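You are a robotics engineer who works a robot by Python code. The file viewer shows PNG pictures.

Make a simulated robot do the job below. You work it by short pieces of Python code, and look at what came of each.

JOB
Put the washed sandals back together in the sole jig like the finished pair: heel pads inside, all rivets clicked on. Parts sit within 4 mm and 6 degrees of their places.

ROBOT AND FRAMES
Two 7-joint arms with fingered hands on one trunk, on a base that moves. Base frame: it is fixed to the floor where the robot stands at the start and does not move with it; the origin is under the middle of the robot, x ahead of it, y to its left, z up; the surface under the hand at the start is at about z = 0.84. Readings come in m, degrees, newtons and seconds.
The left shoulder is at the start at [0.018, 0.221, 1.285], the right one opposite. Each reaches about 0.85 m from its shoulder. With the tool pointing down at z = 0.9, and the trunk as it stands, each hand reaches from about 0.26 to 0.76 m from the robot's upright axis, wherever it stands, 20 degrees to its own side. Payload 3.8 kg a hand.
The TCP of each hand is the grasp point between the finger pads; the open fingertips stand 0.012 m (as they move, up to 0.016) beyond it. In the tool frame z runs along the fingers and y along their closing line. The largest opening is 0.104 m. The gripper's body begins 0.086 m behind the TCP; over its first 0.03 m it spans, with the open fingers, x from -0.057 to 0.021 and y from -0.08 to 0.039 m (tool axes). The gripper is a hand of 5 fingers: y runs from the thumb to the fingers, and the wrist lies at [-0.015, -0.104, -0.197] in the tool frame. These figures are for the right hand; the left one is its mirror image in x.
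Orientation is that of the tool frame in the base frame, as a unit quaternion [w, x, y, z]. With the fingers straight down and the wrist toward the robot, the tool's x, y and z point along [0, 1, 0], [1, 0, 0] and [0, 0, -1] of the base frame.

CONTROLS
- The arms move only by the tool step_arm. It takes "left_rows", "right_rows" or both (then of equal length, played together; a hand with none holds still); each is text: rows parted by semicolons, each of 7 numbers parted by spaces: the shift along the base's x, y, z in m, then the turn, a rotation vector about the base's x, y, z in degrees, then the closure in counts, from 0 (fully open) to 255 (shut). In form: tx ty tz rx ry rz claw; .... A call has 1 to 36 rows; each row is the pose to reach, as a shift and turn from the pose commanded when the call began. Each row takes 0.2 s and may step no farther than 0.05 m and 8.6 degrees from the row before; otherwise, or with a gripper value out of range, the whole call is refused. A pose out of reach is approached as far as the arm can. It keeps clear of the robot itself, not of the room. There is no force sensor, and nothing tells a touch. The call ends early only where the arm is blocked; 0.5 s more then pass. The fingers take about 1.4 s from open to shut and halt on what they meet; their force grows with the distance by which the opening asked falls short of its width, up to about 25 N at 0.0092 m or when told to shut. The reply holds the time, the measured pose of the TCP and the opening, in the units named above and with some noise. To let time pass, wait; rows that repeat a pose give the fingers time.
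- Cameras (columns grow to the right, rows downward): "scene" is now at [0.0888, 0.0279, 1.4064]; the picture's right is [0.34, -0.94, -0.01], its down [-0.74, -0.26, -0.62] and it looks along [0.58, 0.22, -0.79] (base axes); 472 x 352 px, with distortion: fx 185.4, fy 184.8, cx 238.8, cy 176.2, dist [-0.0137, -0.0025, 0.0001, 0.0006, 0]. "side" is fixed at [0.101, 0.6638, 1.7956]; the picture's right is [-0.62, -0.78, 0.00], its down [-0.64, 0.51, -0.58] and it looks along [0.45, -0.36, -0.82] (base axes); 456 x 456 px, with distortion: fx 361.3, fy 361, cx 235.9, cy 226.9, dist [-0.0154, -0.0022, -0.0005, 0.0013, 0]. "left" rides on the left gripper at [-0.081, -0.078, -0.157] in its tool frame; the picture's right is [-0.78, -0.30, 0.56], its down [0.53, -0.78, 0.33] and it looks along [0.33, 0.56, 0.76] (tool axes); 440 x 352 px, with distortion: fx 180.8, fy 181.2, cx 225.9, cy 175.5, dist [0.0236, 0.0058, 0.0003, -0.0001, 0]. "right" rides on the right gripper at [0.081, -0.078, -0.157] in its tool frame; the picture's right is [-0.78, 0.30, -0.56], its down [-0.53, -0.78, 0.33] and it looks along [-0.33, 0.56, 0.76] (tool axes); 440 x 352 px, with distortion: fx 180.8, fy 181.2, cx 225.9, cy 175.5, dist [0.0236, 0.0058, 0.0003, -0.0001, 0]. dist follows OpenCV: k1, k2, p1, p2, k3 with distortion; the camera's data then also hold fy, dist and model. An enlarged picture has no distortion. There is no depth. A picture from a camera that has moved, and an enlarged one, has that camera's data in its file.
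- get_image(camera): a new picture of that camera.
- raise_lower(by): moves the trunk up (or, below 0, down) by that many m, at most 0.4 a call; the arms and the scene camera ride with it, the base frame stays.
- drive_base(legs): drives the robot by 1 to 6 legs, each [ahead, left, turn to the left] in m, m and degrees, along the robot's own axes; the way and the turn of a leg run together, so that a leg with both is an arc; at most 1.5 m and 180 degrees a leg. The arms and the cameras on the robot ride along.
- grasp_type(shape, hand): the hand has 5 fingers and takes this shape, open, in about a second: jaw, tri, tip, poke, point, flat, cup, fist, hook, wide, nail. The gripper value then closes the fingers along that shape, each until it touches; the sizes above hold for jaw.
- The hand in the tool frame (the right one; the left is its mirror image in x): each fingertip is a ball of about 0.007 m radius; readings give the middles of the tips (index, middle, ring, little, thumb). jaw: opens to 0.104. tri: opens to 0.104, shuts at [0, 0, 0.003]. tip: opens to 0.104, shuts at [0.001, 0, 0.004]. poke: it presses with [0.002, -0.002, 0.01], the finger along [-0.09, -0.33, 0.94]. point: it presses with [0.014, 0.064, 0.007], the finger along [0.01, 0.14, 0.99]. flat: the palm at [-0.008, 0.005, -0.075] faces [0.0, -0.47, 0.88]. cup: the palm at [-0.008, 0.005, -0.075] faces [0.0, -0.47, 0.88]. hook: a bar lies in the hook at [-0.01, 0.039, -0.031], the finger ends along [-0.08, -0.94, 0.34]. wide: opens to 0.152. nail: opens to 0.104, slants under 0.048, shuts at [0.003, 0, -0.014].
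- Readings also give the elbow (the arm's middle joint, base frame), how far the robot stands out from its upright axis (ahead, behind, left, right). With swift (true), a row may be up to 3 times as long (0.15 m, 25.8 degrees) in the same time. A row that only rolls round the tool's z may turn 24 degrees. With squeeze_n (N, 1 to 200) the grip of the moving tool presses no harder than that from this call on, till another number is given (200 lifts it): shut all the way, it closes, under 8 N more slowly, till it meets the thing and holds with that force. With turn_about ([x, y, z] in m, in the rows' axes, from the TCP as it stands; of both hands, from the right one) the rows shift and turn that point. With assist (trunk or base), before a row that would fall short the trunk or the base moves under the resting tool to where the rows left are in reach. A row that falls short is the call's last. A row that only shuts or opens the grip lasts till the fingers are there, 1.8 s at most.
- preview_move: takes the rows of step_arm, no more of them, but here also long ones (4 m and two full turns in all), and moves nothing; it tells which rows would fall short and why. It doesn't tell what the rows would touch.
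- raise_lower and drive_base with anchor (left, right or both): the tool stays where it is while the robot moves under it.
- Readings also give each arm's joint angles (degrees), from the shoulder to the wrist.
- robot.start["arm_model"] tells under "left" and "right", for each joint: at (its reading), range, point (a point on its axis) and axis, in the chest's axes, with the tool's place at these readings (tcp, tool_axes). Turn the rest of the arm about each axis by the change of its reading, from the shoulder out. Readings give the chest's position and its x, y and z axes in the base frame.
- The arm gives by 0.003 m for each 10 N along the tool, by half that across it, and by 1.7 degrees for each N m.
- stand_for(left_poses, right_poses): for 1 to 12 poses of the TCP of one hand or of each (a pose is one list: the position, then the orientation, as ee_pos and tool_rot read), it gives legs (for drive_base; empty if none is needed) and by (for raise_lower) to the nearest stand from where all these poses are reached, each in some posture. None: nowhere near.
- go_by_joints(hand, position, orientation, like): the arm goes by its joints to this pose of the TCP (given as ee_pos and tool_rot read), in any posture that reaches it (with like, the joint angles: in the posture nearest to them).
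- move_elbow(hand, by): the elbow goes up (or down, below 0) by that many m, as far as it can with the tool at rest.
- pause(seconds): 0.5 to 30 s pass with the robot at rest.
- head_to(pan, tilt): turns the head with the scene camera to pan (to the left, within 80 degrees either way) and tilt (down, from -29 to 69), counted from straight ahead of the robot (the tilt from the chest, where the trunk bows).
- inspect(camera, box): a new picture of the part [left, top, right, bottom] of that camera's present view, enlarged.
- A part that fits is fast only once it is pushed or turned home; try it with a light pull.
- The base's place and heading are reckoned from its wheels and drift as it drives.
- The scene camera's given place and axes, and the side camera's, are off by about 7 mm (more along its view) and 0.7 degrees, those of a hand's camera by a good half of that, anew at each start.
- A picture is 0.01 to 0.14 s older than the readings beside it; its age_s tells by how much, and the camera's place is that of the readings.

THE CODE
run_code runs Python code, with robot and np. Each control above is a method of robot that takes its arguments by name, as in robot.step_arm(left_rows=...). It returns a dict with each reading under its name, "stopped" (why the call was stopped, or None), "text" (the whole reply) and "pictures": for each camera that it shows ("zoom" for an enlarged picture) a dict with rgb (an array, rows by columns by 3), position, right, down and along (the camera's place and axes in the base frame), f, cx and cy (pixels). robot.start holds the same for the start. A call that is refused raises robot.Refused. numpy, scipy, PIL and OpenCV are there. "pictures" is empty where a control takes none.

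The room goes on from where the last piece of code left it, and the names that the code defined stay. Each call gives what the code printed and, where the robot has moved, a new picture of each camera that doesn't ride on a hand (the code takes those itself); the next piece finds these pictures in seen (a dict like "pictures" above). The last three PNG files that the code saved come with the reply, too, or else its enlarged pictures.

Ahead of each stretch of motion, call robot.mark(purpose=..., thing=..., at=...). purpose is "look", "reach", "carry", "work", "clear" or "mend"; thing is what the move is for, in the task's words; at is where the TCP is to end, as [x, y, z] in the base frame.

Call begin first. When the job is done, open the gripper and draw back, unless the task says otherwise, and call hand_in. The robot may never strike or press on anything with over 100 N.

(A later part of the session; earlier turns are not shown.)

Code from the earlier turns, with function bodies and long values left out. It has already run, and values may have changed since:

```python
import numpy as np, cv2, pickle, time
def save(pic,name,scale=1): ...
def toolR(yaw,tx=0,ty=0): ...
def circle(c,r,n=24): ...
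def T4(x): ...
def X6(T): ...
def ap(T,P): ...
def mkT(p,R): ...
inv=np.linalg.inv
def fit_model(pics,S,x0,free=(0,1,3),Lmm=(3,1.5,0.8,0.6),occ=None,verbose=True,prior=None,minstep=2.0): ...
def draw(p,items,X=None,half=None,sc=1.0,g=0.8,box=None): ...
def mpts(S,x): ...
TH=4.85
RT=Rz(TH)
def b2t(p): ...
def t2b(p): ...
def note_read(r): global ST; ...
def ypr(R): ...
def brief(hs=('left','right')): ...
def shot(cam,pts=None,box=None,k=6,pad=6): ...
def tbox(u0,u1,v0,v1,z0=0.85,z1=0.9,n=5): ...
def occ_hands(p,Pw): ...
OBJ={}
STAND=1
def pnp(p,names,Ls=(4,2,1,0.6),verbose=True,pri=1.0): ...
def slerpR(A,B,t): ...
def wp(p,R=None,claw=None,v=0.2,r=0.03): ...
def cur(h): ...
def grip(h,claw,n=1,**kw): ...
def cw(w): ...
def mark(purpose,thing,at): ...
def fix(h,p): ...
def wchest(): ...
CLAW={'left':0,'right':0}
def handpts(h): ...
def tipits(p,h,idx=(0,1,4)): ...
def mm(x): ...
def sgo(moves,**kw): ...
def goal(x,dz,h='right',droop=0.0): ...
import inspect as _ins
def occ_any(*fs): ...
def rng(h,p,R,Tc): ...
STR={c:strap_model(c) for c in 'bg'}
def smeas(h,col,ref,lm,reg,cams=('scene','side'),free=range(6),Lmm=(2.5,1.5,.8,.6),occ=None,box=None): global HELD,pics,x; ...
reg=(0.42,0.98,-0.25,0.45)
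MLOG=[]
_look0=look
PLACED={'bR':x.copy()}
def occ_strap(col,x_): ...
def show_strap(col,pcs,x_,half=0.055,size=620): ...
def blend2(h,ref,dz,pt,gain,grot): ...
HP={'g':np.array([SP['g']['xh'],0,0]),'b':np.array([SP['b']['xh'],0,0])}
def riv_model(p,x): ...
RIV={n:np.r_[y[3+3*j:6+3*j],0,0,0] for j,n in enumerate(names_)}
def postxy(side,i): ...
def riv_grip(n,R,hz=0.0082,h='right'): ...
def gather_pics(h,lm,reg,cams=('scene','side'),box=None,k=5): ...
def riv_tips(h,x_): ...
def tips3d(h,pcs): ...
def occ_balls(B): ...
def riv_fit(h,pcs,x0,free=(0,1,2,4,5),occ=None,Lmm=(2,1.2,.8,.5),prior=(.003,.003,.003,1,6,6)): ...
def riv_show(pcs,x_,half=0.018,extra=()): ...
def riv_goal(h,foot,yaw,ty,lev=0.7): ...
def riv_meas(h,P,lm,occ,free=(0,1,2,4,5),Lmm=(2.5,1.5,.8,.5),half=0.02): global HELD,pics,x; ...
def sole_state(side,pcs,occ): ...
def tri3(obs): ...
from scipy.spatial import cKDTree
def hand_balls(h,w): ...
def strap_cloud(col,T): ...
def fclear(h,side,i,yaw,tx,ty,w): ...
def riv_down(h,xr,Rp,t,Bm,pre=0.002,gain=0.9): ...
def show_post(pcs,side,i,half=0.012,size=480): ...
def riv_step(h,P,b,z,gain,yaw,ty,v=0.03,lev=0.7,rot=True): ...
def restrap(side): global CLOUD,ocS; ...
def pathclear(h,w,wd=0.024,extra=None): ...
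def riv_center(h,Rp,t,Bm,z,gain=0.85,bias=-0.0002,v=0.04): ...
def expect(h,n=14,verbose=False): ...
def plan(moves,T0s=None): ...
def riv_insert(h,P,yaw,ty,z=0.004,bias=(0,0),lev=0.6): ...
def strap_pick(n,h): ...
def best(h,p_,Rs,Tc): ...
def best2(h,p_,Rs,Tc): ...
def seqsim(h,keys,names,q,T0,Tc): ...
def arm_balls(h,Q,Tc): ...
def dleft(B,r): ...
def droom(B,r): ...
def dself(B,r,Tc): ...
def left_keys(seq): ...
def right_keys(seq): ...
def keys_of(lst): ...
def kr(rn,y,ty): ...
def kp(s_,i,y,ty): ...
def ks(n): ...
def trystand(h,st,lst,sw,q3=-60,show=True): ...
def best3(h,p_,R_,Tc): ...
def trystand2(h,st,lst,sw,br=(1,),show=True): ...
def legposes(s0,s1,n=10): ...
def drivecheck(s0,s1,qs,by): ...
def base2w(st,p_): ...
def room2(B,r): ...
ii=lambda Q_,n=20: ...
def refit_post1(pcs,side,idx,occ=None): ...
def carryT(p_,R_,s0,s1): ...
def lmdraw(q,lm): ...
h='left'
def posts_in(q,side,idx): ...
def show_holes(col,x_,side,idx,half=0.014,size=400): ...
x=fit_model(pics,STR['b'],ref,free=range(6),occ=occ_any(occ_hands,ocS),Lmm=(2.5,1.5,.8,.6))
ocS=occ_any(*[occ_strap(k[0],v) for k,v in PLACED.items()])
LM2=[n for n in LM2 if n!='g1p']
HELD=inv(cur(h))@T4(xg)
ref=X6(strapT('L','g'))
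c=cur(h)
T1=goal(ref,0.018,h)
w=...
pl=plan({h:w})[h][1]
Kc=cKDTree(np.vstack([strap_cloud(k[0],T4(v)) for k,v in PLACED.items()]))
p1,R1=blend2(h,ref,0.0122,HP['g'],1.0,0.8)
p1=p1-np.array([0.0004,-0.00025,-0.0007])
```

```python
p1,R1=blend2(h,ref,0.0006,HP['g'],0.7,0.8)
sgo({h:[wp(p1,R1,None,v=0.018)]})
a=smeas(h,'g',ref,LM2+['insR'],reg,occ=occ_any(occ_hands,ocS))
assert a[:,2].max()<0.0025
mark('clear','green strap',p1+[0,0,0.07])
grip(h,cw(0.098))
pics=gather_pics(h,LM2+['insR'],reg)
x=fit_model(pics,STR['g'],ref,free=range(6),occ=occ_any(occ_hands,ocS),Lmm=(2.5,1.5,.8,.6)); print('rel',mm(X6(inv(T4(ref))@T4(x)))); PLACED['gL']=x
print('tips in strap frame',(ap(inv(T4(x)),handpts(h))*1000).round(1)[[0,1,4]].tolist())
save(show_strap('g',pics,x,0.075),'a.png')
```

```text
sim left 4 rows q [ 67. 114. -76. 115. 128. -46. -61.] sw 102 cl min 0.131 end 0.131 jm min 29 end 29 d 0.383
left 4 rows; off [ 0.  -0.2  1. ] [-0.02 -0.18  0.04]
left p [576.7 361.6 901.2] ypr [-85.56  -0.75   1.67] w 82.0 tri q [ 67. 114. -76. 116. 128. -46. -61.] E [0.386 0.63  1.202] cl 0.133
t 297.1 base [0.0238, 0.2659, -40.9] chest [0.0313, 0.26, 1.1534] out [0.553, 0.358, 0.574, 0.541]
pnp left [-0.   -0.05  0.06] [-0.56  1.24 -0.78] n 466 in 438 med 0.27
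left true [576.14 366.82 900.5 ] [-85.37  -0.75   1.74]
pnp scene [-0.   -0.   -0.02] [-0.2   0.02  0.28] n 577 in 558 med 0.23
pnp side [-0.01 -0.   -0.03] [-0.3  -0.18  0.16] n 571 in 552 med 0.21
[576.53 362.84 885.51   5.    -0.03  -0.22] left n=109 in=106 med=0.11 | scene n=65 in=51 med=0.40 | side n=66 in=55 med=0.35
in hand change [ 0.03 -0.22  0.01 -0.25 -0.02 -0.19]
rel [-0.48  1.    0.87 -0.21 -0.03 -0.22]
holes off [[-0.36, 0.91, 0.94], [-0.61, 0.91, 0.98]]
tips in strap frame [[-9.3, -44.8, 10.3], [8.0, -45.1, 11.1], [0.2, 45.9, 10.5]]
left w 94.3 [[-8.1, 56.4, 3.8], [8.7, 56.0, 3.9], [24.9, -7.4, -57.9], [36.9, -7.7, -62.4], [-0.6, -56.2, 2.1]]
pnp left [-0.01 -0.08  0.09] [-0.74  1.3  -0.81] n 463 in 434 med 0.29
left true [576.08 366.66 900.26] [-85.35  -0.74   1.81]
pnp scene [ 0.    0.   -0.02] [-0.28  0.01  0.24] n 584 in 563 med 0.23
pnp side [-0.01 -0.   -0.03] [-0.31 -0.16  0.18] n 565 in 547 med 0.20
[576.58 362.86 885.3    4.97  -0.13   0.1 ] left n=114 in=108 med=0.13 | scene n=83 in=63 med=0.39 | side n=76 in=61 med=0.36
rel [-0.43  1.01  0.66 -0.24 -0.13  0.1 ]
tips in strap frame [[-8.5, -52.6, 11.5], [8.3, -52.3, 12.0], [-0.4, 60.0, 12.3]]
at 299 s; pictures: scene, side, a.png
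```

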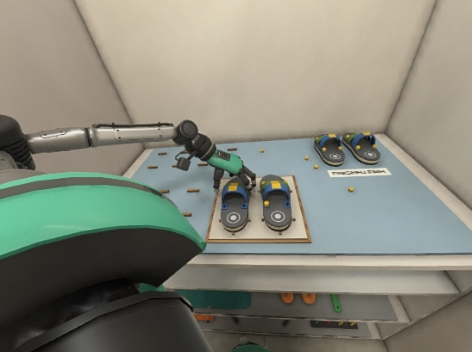

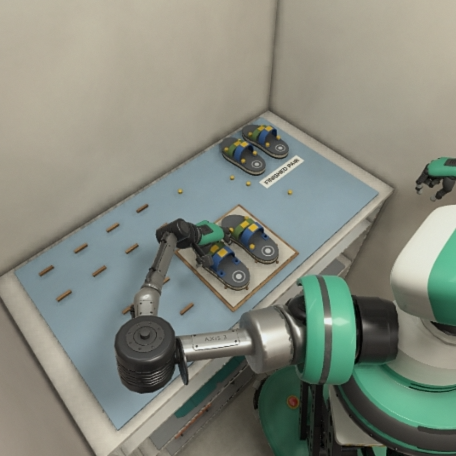

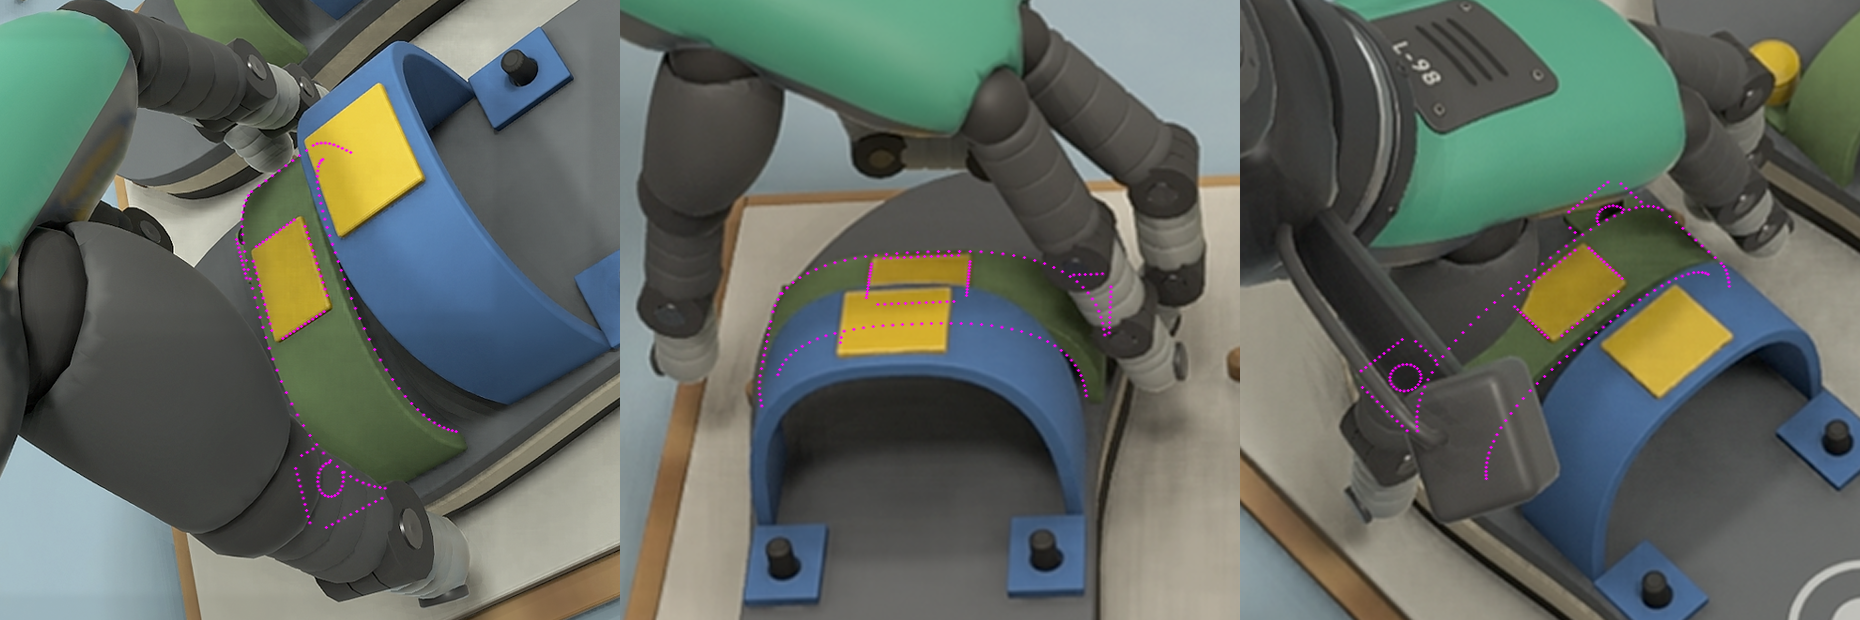

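```python
ocS=occ_any(*[occ_strap(k[0],v) for k,v in PLACED.items()])
RN='r8'; Rp=toolR(TH-35,0,9); g=riv_grip(RN,Rp,h='left'); c=cur(h); print(rng('left',g,Rp,wchest()))
mid=g+t2b([-0.03,0.008,0.06])
w=[wp(np.r_[(c[:3,3]+t2b([0.002,0,0]))[:2],0.965],None,None,v=0.13,r=0.022),wp(mid+t2b([-0.06,0.025,0.03]),slerpR(c[:3,:3],Rp,0.8),None,v=0.2,r=0.04),wp(mid,Rp,None,v=0.15)]
pl=plan({h:w})[h][1]; print((b2t([r[0] for r in pl])*1000).round().astype(int).tolist())
mark('reach','rivet',g); sgo({h:w})
note_read(robot.grasp_type(shape='tip',hand='left')); CLAW[h]=0; brief((h,))
pics=gather_pics(h,LM2,reg); expect(h,verbose=True)
xr=riv_fit(h,pics,RIV[RN],free=(0,1,2)); print(mm(xr-RIV[RN]))
restrap('L'); refit_post1(pics,'L',[0,1,2,3]); xi,d=sole_state('L',pics[1:],ocS)
save(shot('side',tbox(0.45,0.72,0.1,0.4),k=6)['rgb'],'b.png'); riv_show(pics,xr,0.03)
```

```text
d 0.579 sw -15..155 best jm 52 [ 54.  47. -17.  54.  40. -62.  -8.  40.]
[[605, 316, 905], [606, 316, 925], [607, 316, 949], [629, 310, 964], [660, 300, 962], [692, 290, 960], [723, 280, 958], [754, 270, 956], [786, 260, 953], [815, 249, 945], [840, 239, 934], [859, 231, 925], [863, 230, 923]]
sim left 13 rows q [ 65.  67. -48.  70.  60. -61.   8.] sw 69 cl min 0.082 end 0.082 jm min 28 end 54 d 0.542
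left 13 rows; off [-4.7  0.8  0.1] [-0.12 -0.08 -0.16]
left p [836.6 296.5 922.9] ypr [-30.49  -0.03   8.88] w 96.2 tri q [ 66.  68. -51.  71.  62. -60.   9.] E [0.512 0.48  1.092] cl 0.085
t 301.6 base [0.0238, 0.2659, -40.9] chest [0.0315, 0.2596, 1.1536] out [0.674, 0.358, 0.606, 0.541]
left p [836.6 296.6 922.6] ypr [-30.55  -0.09   8.99] w 93.9 tip q [ 66.  68. -51.  71.  62. -60.   9.] E [0.516 0.478 1.096] cl 0.085
t 302.5 base [0.0239, 0.2659, -40.9] chest [0.0316, 0.2594, 1.1536] out [0.663, 0.358, 0.606, 0.541]
pnp: nothing seen
left true [836.65 301.62 922.64] [-30.33  -0.09   8.99]
pnp scene [ 0.    0.03 -0.01] [-0.36  0.46  0.33] n 358 in 357 med 0.18
pnp side [ 0.    0.01 -0.03] [-0.53  0.31  0.28] n 309 in 309 med 0.12
now off its mean by [-4.  -0.1  0. ] n 13
[869.58 296.42 851.95   0.     0.     0.  ] left n=71 in=70 med=0.15 | scene n=58 in=58 med=0.23 | side n=18 in=12 med=0.60
[-1.78  0.04  1.24  0.    0.    0.  ]
[ 541.2   359.84  884.82 -174.17   -0.13   -0.35] scene n=234 in=208 med=0.28 | side n=227 in=200 med=0.33
bL [-0.03  0.31  0.    0.03  0.    0.  ]
[576.79 363.02 885.3    4.96  -0.13   0.1 ] scene n=104 in=80 med=0.40 | side n=167 in=155 med=0.12
gL [ 0.21  0.16  0.   -0.01  0.    0.  ]
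[515.51 357.6  866.64   5.03   0.     0.  ] scene n=72 in=70 med=0.29 | side n=94 in=46 med=0.71
L posts moved [-0.01  0.31  0.   -0.18  0.    0.  ]
[515.24 357.02 884.61   5.15   0.08   0.01] scene n=203 in=199 med=0.13 | side n=172 in=170 med=0.12
insole at the posts moved [[-0.2, 0.2, -0.0], [-0.1, 0.2, -0.1], [-0.2, 0.4, -0.0], [-0.1, 0.4, -0.1]]
at 303 s; pictures: scene, side, b.png, a.png
```

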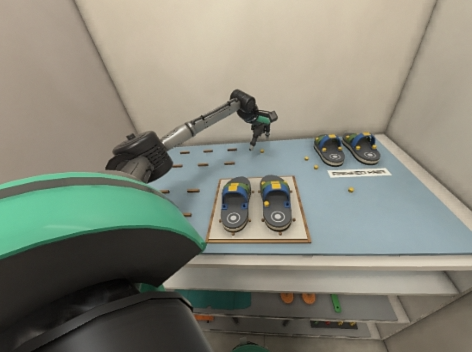

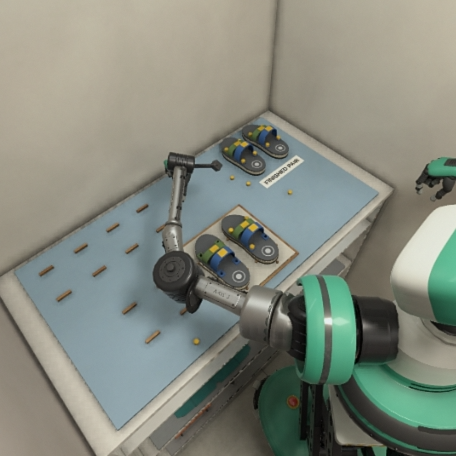

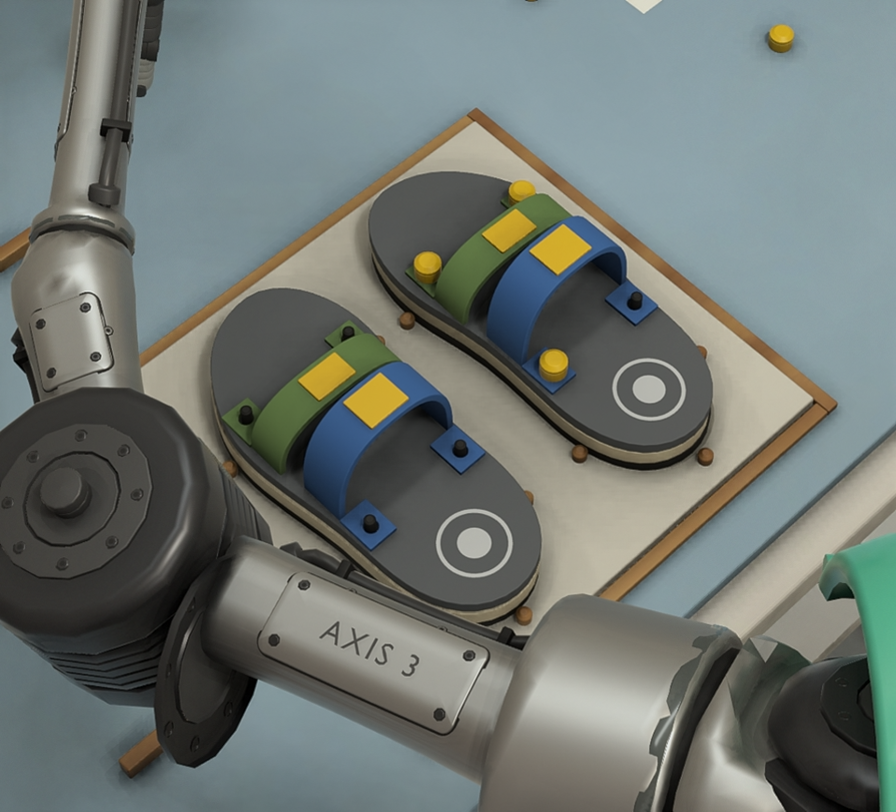

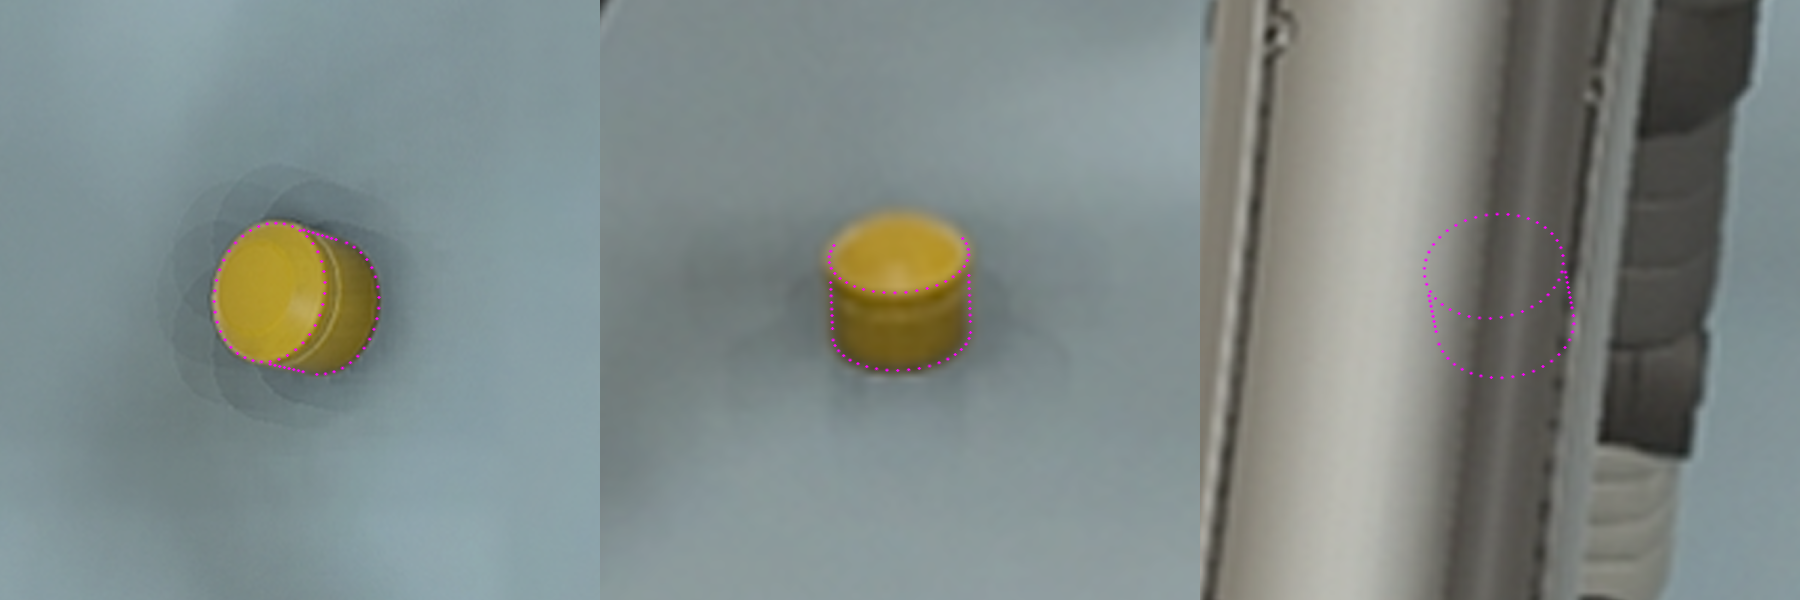

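```python
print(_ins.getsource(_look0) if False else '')
for n in('r8','r7','r6'):
    x0=RIV[n].copy(); x0[2]=0.8510
    xs=fit_model(pics[1:2],riv_model,x0,free=(0,1),occ=occ_hands,Lmm=(2,1.2,.8,.5)); print(n,mm(xs-RIV[n]))
def look_r(h,lm,rivs,box=None,k=5):
    p=shot(h,box=box or [20,0,440,352],k=k); names=list(lm)
    for n in rivs: x0=RIV[n].copy(); x0[2]=0.8510; OBJ[n]=dict(S=riv_model(p,x0),x=x0); names.append(n)
    pnp(p,names,Ls=(4,2.5,1.2,0.6)); T=fix(h,p); print(h,'true',(T[:3,3]*1000).round(2),ypr(T[:3,:3]).round(2))
    for n in rivs: OBJ.pop(n)
    e=[m for m in MLOG if m['h']==h and m['stand']==STAND]
    if e: e[-1]['true']=cur(h)
    return p
p=look_r(h,LM2,['r8','r7','r6']); expect(h,verbose=True)
its=[(mpts(riv_model(p,RIV[n]),RIV[n]),(255,0,255)) for n in('r8','r7','r6')]+tipits(p,h,(0,4))
X=cur(h)[:3,3]; q=pics[1]; h_=0.09*q['f']/np.linalg.norm(q['Cc']-X)
save(draw(p,its,sc=0.6),'a.png'); save(draw(q,tipits(q,h,(0,4)),X=X,half=h_,sc=350/h_),'b.png')
```

```text
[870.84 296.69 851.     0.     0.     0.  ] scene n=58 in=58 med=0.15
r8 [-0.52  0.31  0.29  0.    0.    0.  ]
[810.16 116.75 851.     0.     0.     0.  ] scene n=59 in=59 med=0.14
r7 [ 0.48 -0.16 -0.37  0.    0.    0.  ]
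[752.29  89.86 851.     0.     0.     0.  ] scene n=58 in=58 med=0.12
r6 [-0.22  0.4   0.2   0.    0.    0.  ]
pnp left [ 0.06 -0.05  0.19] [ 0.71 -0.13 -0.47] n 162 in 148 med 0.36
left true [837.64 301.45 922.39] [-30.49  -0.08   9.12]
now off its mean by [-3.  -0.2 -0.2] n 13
at 303 s; pictures: a.png, b.png
```

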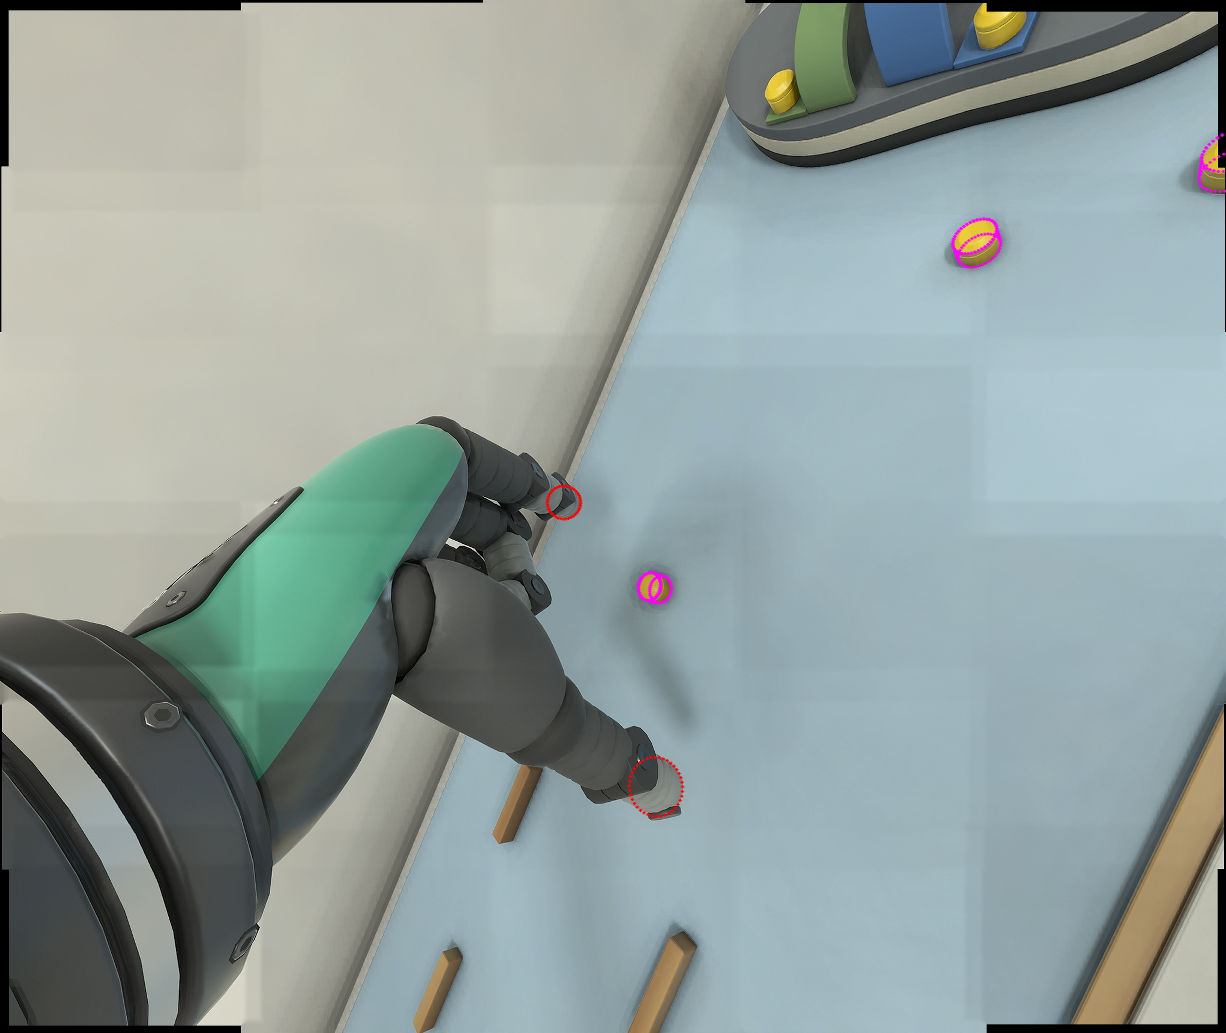

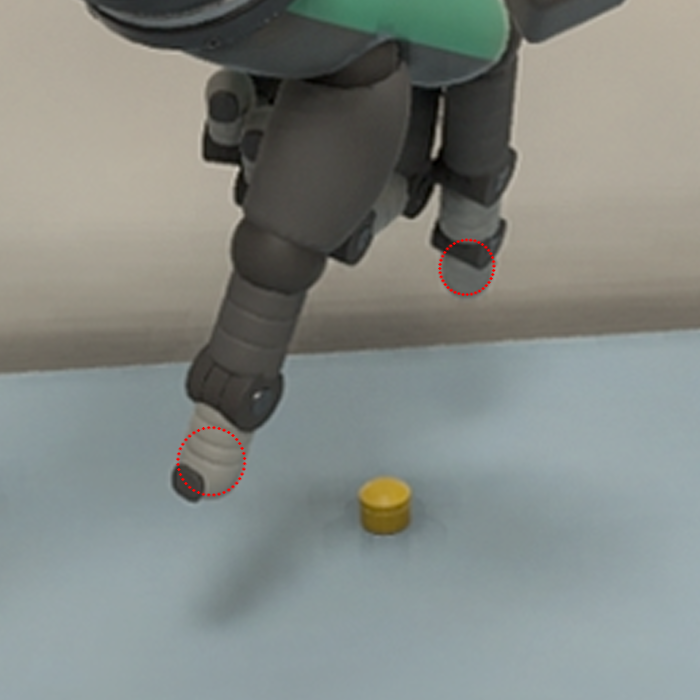

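```python
RIV['r8'][:3]=[0.8711,0.2965,0.8510]; g=riv_grip(RN,Rp,h='left'); hov=g+[0,0,0.012]
w=[wp(hov+[0,0,0.02],Rp,cw(0.026),v=0.08,r=0.01),wp(hov,Rp,cw(0.023),v=0.05)]
sgo({h:w},hold=1)
def gather_r(h,lm,rivs):
    pcs=[look_r(h,lm,rivs)]
    for c_ in('scene','side'): q=shot(c_,tbox(*reg),k=6); pnp(q,lm); pcs.append(q)
    return pcs
pics=gather_r(h,LM2,['r8','r7','r6']); expect(h,verbose=True)
xr=riv_fit(h,pics[:2],RIV[RN],free=(0,1,2)); print(mm(xr-RIV[RN])); t,Bm=riv_tips(h,xr); tp=tips3d(h,pics[:2]); print('seen tips',(((tp-xr[:3])@Bm)*1000).round(1).tolist()); riv_show(pics,xr,0.03,tipits(pics[0],h,(0,4)))
```

```text
sim left 10 rows q [ 68.  59. -52.  55.  61. -54.   2.] sw 68 cl min 0.053 end 0.053 jm min 53 end 53 d 0.577
left 11 rows; off [ 2.5  0.5 -1.2] [ 0.05 -0.19  0.18]
left p [872.5 291.9 874. ] ypr [-30.02  -0.16   9.01] w 24.4 tip q [ 67.  58. -51.  55.  60. -54.   2.] E [0.517 0.437 1.076] cl 0.052
t 305.3 base [0.0238, 0.2659, -40.9] chest [0.0316, 0.2594, 1.1536] out [0.674, 0.358, 0.624, 0.541]
pnp left [0.05 0.03 0.15] [-1.68 -0.34  0.68] n 125 in 116 med 0.44
left true [870.97 296.52 874.66] [-29.95  -0.11   9.06]
pnp scene [-0.    0.03 -0.01] [-0.23  0.5   0.29] n 358 in 357 med 0.20
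pnp side [ 0.    0.   -0.03] [-0.51  0.22  0.2 ] n 311 in 310 med 0.13
now off its mean by [-0.1  0.1 -0.2] n 14
[871.09 296.51 850.95   0.     0.     0.  ] left n=69 in=52 med=0.51 | scene n=47 in=47 med=0.32
[-0.01  0.01 -0.05  0.    0.    0.  ]
tips from rivet (across, along pinch, up) [[-0.3, 17.3, 19.5], [-0.1, -18.8, 20.9]]
tips in tool [[-0.7, 16.8, 3.5], [-0.8, -19.0, 1.9]]
seen tips [[-0.2, 16.7, 20.2], [-0.6, -19.2, 21.7]]
at 305 s; pictures: scene, side, a.png
```

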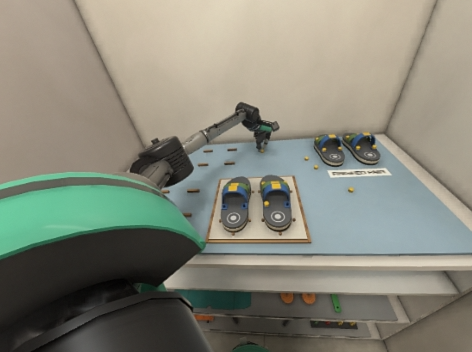

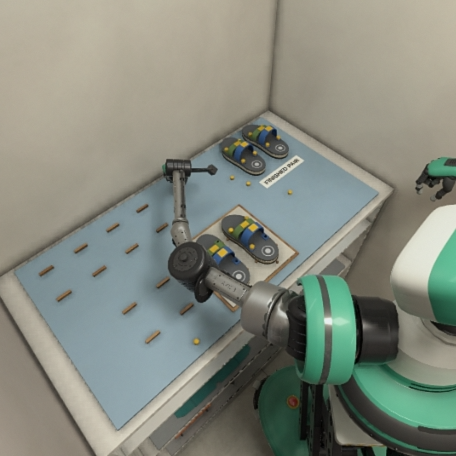

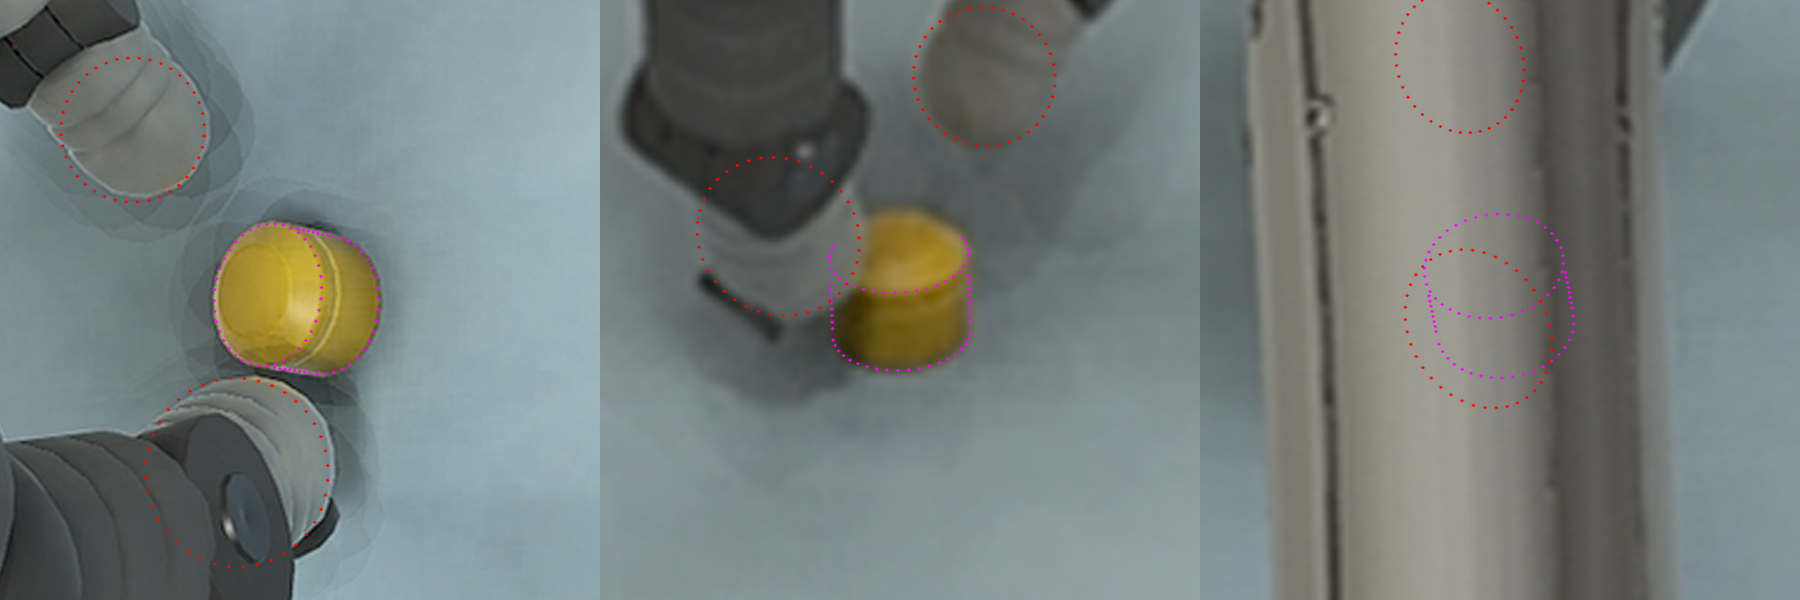

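```python
sgo({h:riv_center(h,Rp,t,Bm,0.8621,gain=1.0,bias=0,v=0.035)})
pics=gather_r(h,LM2,['r8','r7','r6']); expect(h,verbose=True)
xr=riv_fit(h,pics[:2],RIV[RN],free=(0,1,2)); print(mm(xr-RIV[RN])); t,Bm=riv_tips(h,xr); tp=tips3d(h,pics[:2]); print('seen tips',(((tp-xr[:3])@Bm)*1000).round(1).tolist()); riv_show(pics,xr,0.03,tipits(pics[0],h,(0,4)))
```

```text
sim left 4 rows q [ 66.  58. -51.  55.  60. -53.   2.] sw 68 cl min 0.052 end 0.052 jm min 53 end 53 d 0.578
left 4 rows; off [-1.4 -0.9  3.6] [-0.36  0.12  0.04]
left p [871.4 291.1 865. ] ypr [-30.08  -0.18   8.61] w 25.5 tip q [ 66.  58. -51.  54.  61. -53.   1.] E [0.518 0.435 1.077] cl 0.053
t 306.6 base [0.0238, 0.2659, -40.9] chest [0.0298, 0.259, 1.1545] out [0.674, 0.358, 0.625, 0.541]
pnp left [ 0.   -0.02  0.25] [-0.73  0.79 -1.24] n 126 in 111 med 0.48
left true [870.89 297.08 863.89] [-30.03  -0.09   8.76]
pnp scene [ 0.01  0.03 -0.01] [-0.48  0.48  0.38] n 358 in 357 med 0.20
pnp side [ 0.    0.   -0.04] [-0.53  0.23  0.21] n 310 in 310 med 0.13
now off its mean by [-0.3  0.5  1.7] n 14
[871.38 296.68 850.59   0.     0.     0.  ] left n=71 in=43 med=0.61 | scene n=42 in=35 med=0.29
[ 0.28  0.18 -0.41  0.    0.    0.  ]
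tips from rivet (across, along pinch, up) [[-0.1, 16.8, 9.0], [0.0, -20.5, 10.5]]
tips in tool [[-0.2, 18.1, 4.2], [-0.5, -19.9, 1.6]]
seen tips [[0.6, 17.5, 9.2], [-0.2, -20.5, 11.6]]
at 307 s; pictures: scene, side, a.png
```

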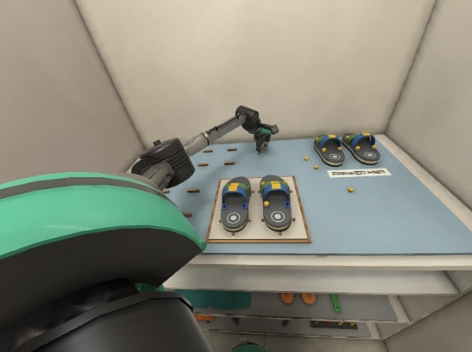

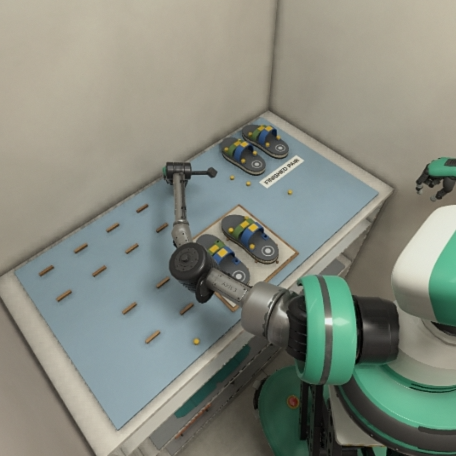

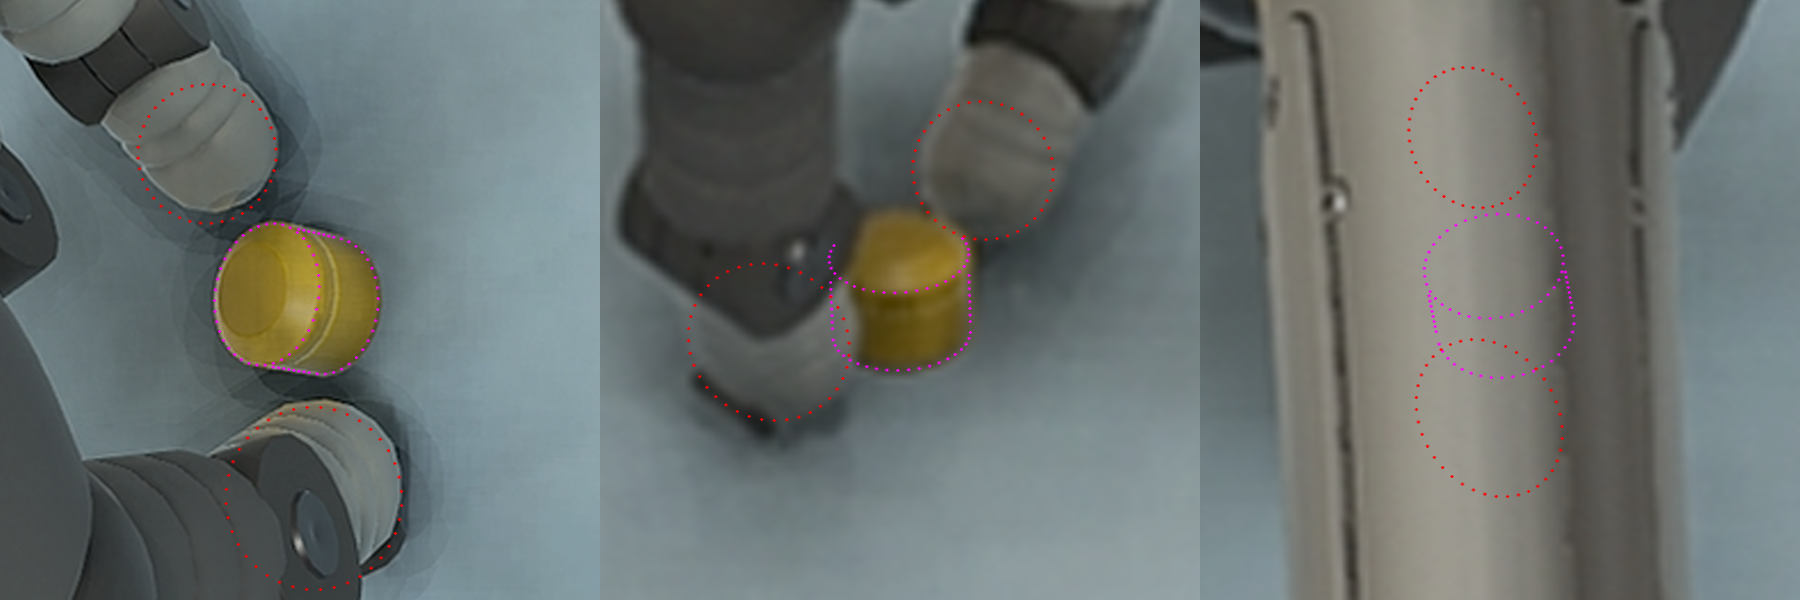

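```python
grip(h,255,squeeze_n=4)
pics=gather_r(h,LM2,['r7','r6'])
x=riv_fit(h,pics[:2],xr); print(mm(x-xr)); t,Bm=riv_tips(h,x); riv_show(pics[:2],x,0.022)
```

```text
left w 21.4 [[-1.5, 12.2, 3.0], [8.7, -3.7, -51.6], [25.0, -7.1, -61.0], [35.8, -7.8, -65.2], [0.3, -13.5, 2.5]]
pnp left [-0.01  0.03  0.04] [-0.64 -0.43 -1.01] n 71 in 67 med 0.55
left true [870.89 297.58 863.09] [-29.93   0.14   8.7 ]
pnp scene [ 0.01  0.03 -0.02] [-0.38  0.46  0.34] n 358 in 357 med 0.19
pnp side [ 0.    0.   -0.04] [-0.52  0.22  0.2 ] n 311 in 309 med 0.13
[870.53 297.23 850.45   0.     2.42   1.56] left n=44 in=30 med=0.24 | scene n=33 in=33 med=0.34
[-0.85  0.55 -0.14  0.    2.42  1.56]
tips from rivet (across, along pinch, up) [[0.2, 12.3, 8.3], [0.4, -13.4, 9.9]]
at 307 s; pictures: scene, side, a.png
```

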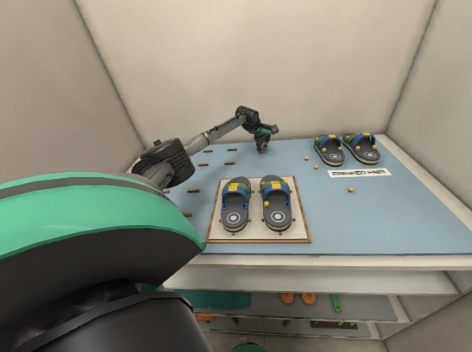

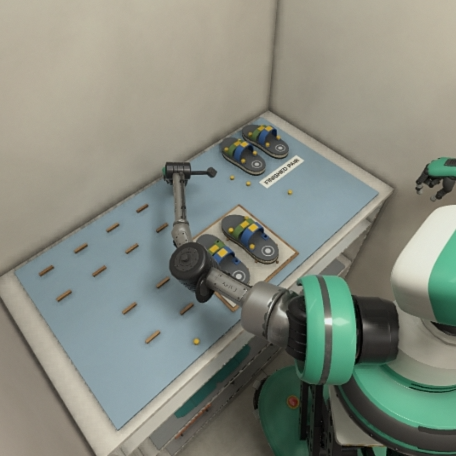

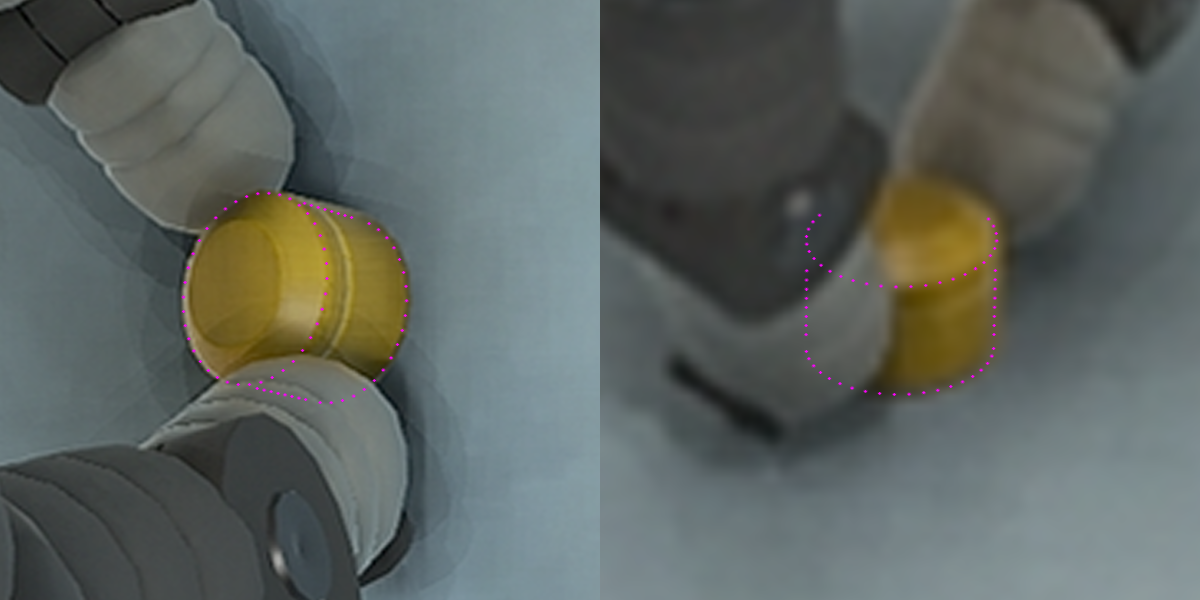

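```python
HELD=inv(cur(h))@T4(x); SIDE,PI,YAW,TY='R',1,TH-89,9; P=postxy(SIDE,PI); c=cur(h)
print([fclear('left','R',1,-89,0,9,w_) for w_ in(.0125,.024)])
p1,R1=riv_goal(h,P+[0,0,0.0145],YAW,TY,lev=0.2)
w=[wp(c[:3,3]+t2b([-0.005,0,0.112]),slerpR(c[:3,:3],R1,0.1),None,v=0.13,r=0.06),wp(np.r_[(p1+t2b([-0.008,0,0]))[:2],0.975],R1,None,v=0.18,r=0.03),wp(p1+t2b([-0.002,0,0.012]),R1,None,v=0.1,r=0.006),wp(p1,R1,None,v=0.05)]
pathclear(h,w,0.012)
mark('carry','rivet',riv_goal(h,P,YAW,TY,0.2)[0])
sgo({h:w})
LMR=LM2+['insL']
b=riv_meas(h,P,LMR,ocS); expect(h,verbose=True); t,Bm=riv_tips(h,x)
```

```text
['5.8 m1', '5.8 m1']
clear [160.3, 165.9, 174.5, 183.5, 181.1, 161.7, 133.8, 108.7, 89.5, 80.1, 62.1, 47.2, 28.1, 27.3, 21.6, 10.0, 7.5, 7.2, 7.0]
[[893, 222, 867], [892, 222, 888], [891, 222, 913], [887, 222, 939], [871, 220, 963], [842, 215, 974], [807, 208, 975], [772, 202, 975], [737, 195, 975], [702, 189, 975], [667, 183, 975], [632, 176, 975], [597, 170, 975], [563, 164, 975], [542, 160, 962], [543, 159, 942], [545, 159, 925], [546, 159, 917], [547, 159, 915]]
sim left 19 rows q [ 53.  95. -53. 130.  83. -43.  -8.] sw 93 cl min 0.053 end 0.185 jm min 13 end 14 d 0.318
left 19 rows; off [-0.7  0.7 -1.2] [-0.2   0.19  0.08]
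left p [530.7 202.1 914.5] ypr [-84.21  -0.69   8.5 ] w 12.7 tip q [ 52.  94. -53. 130.  83. -43.  -8.] E [0.458 0.58  1.162] cl 0.184
t 311.5 base [0.0238, 0.2659, -40.9] chest [0.0321, 0.2596, 1.153] out [0.553, 0.358, 0.582, 0.541]
pnp left [0.05 0.02 0.09] [ 0.81 -0.33  0.93] n 92 in 81 med 0.13
left true [531.85 205.45 915.43] [-84.1   -0.67   8.53]
pnp scene [ 0.02  0.03 -0.01] [-0.21  0.4  -0.09] n 519 in 507 med 0.19
pnp side [-0.01  0.01 -0.03] [-0.18 -0.01  0.13] n 406 in 390 med 0.17
[534.77 202.6  896.95 -54.23  -2.15  -6.08] left n=45 in=35 med=0.49 | scene n=54 in=31 med=0.59 | side n=14 in=8 med=0.45
[535.25 202.76 895.9  -54.23  -2.15  -6.08] scene n=56 in=38 med=0.57 | side n=16 in=11 med=0.50
fixed cams differ [ 0.49  0.12 -1.05]
in hand change [ 3.69 -2.67 -6.36  0.   -4.01 -7.02]
foot from seat (u,v,z) [ 4.21 -2.56  8.76] axis [-1.3  6.3]
now off its mean by [0.7 0.4 0.6] n 14
tips from rivet (across, along pinch, up) [[-3.1, 9.2, 14.9], [-3.0, -16.7, 16.1]]
at 311 s; pictures: scene, side, a.png
```

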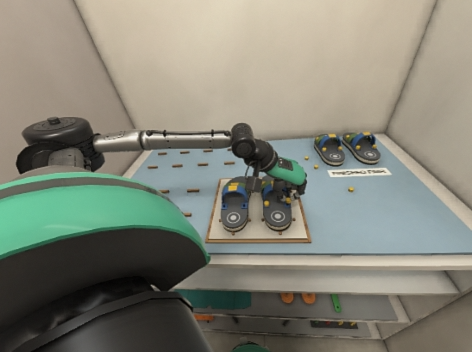

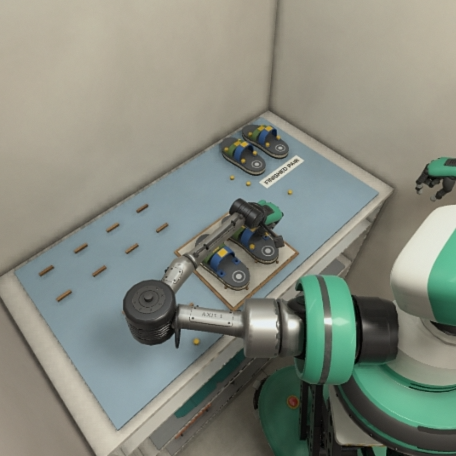

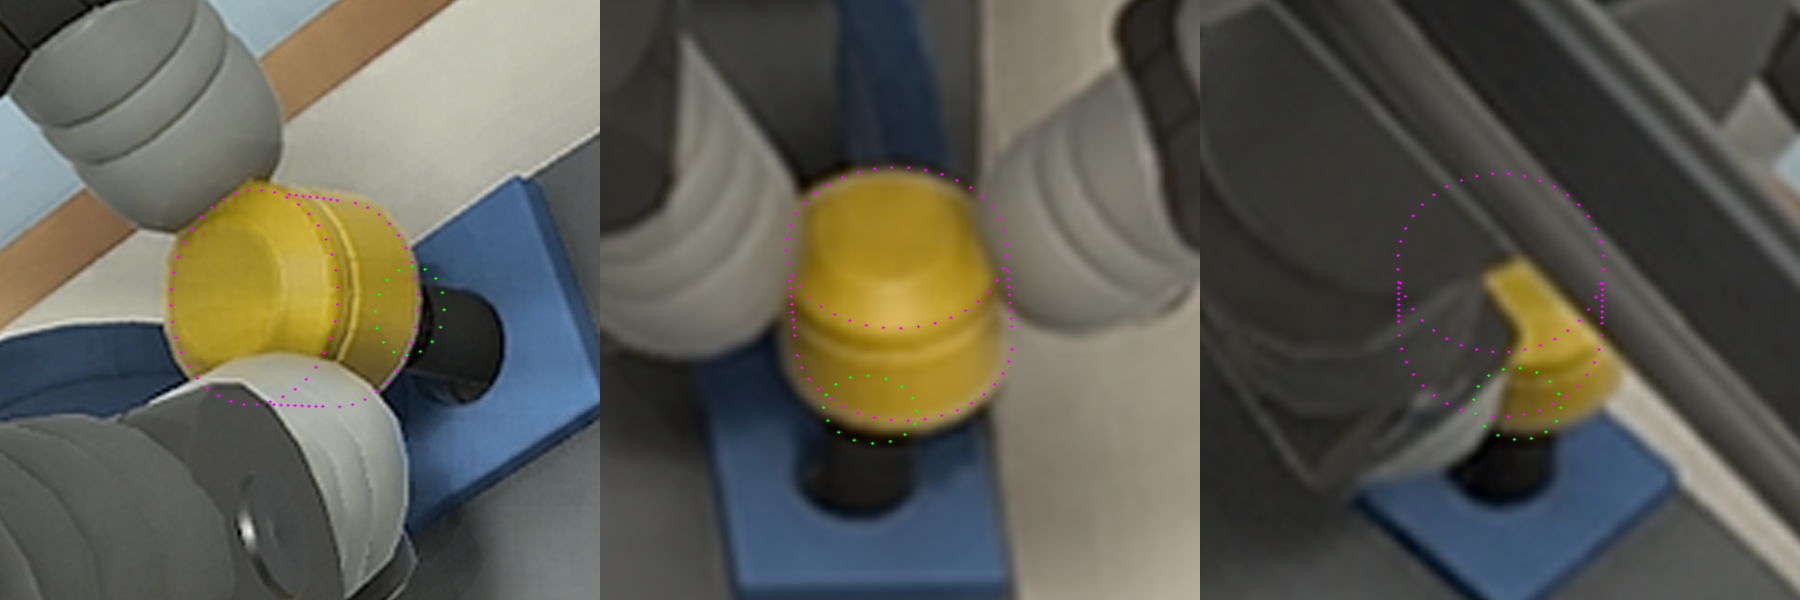

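```python
x0=x.copy(); x0[:3]-=np.array([3.69,-2.67,-6.36])*1e-3; x0[4:]=[0,0]; x0[2]-=0.0008; print((x0[:3]-P)@RT*1000,(cur(h)[2,3]-x0[2])*1000)
for sel in([0],[1],[0,1],[0,1,2]):
    xx=riv_fit(h,[pics[i] for i in sel],x0,free=(0,1,4,5),occ=ocS,Lmm=(2,1.2,.8,.5),prior=(.002,.002,.0003,1,3,3)); print(sel,((xx[:3]-P)@RT*1000).round(2),(np.degrees(T4(xx)[:2,2]@RT[:2,:2])).round(1))
    if sel==[0,1]: x=xx
t,Bm=riv_tips(h,x); riv_show(pics,x,0.02,[(circle(P+[0,0,0.0071],0.0029,16)[0],(0,255,0)),(posts_in(pics[0],'R',[1]),(255,0,0))])
tp=tips3d(h,pics[:2]); print('seen tips',(((tp-x[:3])@Bm)*1000).round(1).tolist())
```

```text
[ 0.7552  0.4131 14.3231] 13.442648186036799
[530.86 205.25 901.99 -54.23  -3.35  -4.72] left n=50 in=33 med=0.41
[0] [ 0.29  0.36 14.32] [0.5 5.8]
[529.26 204.11 901.99 -54.23  -1.27  -4.36] scene n=57 in=38 med=0.39
[1] [-1.4  -0.65 14.32] [-1.1  4.4]
[530.96 204.94 901.99 -54.23  -4.3   -6.57] left n=49 in=36 med=0.29 | scene n=41 in=7 med=1.13
[0, 1] [ 0.36  0.03 14.32] [0.3 7.8]
[530.92 205.07 901.99 -54.23  -3.63  -6.17] left n=50 in=34 med=0.43 | scene n=41 in=12 med=1.00 | side n=27 in=19 med=0.57
[0, 1, 2] [ 0.34  0.17 14.32] [-0.   7.1]
tips from rivet (across, along pinch, up) [[0.7, 11.8, 9.3], [0.8, -14.1, 10.5]]
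tips in tool [[0.2, 12.9, 6.0], [0.9, -12.1, 5.7]]
seen tips [[2.0, 12.5, 7.7], [2.7, -12.4, 7.8]]
at 311 s; pictures: a.png
```

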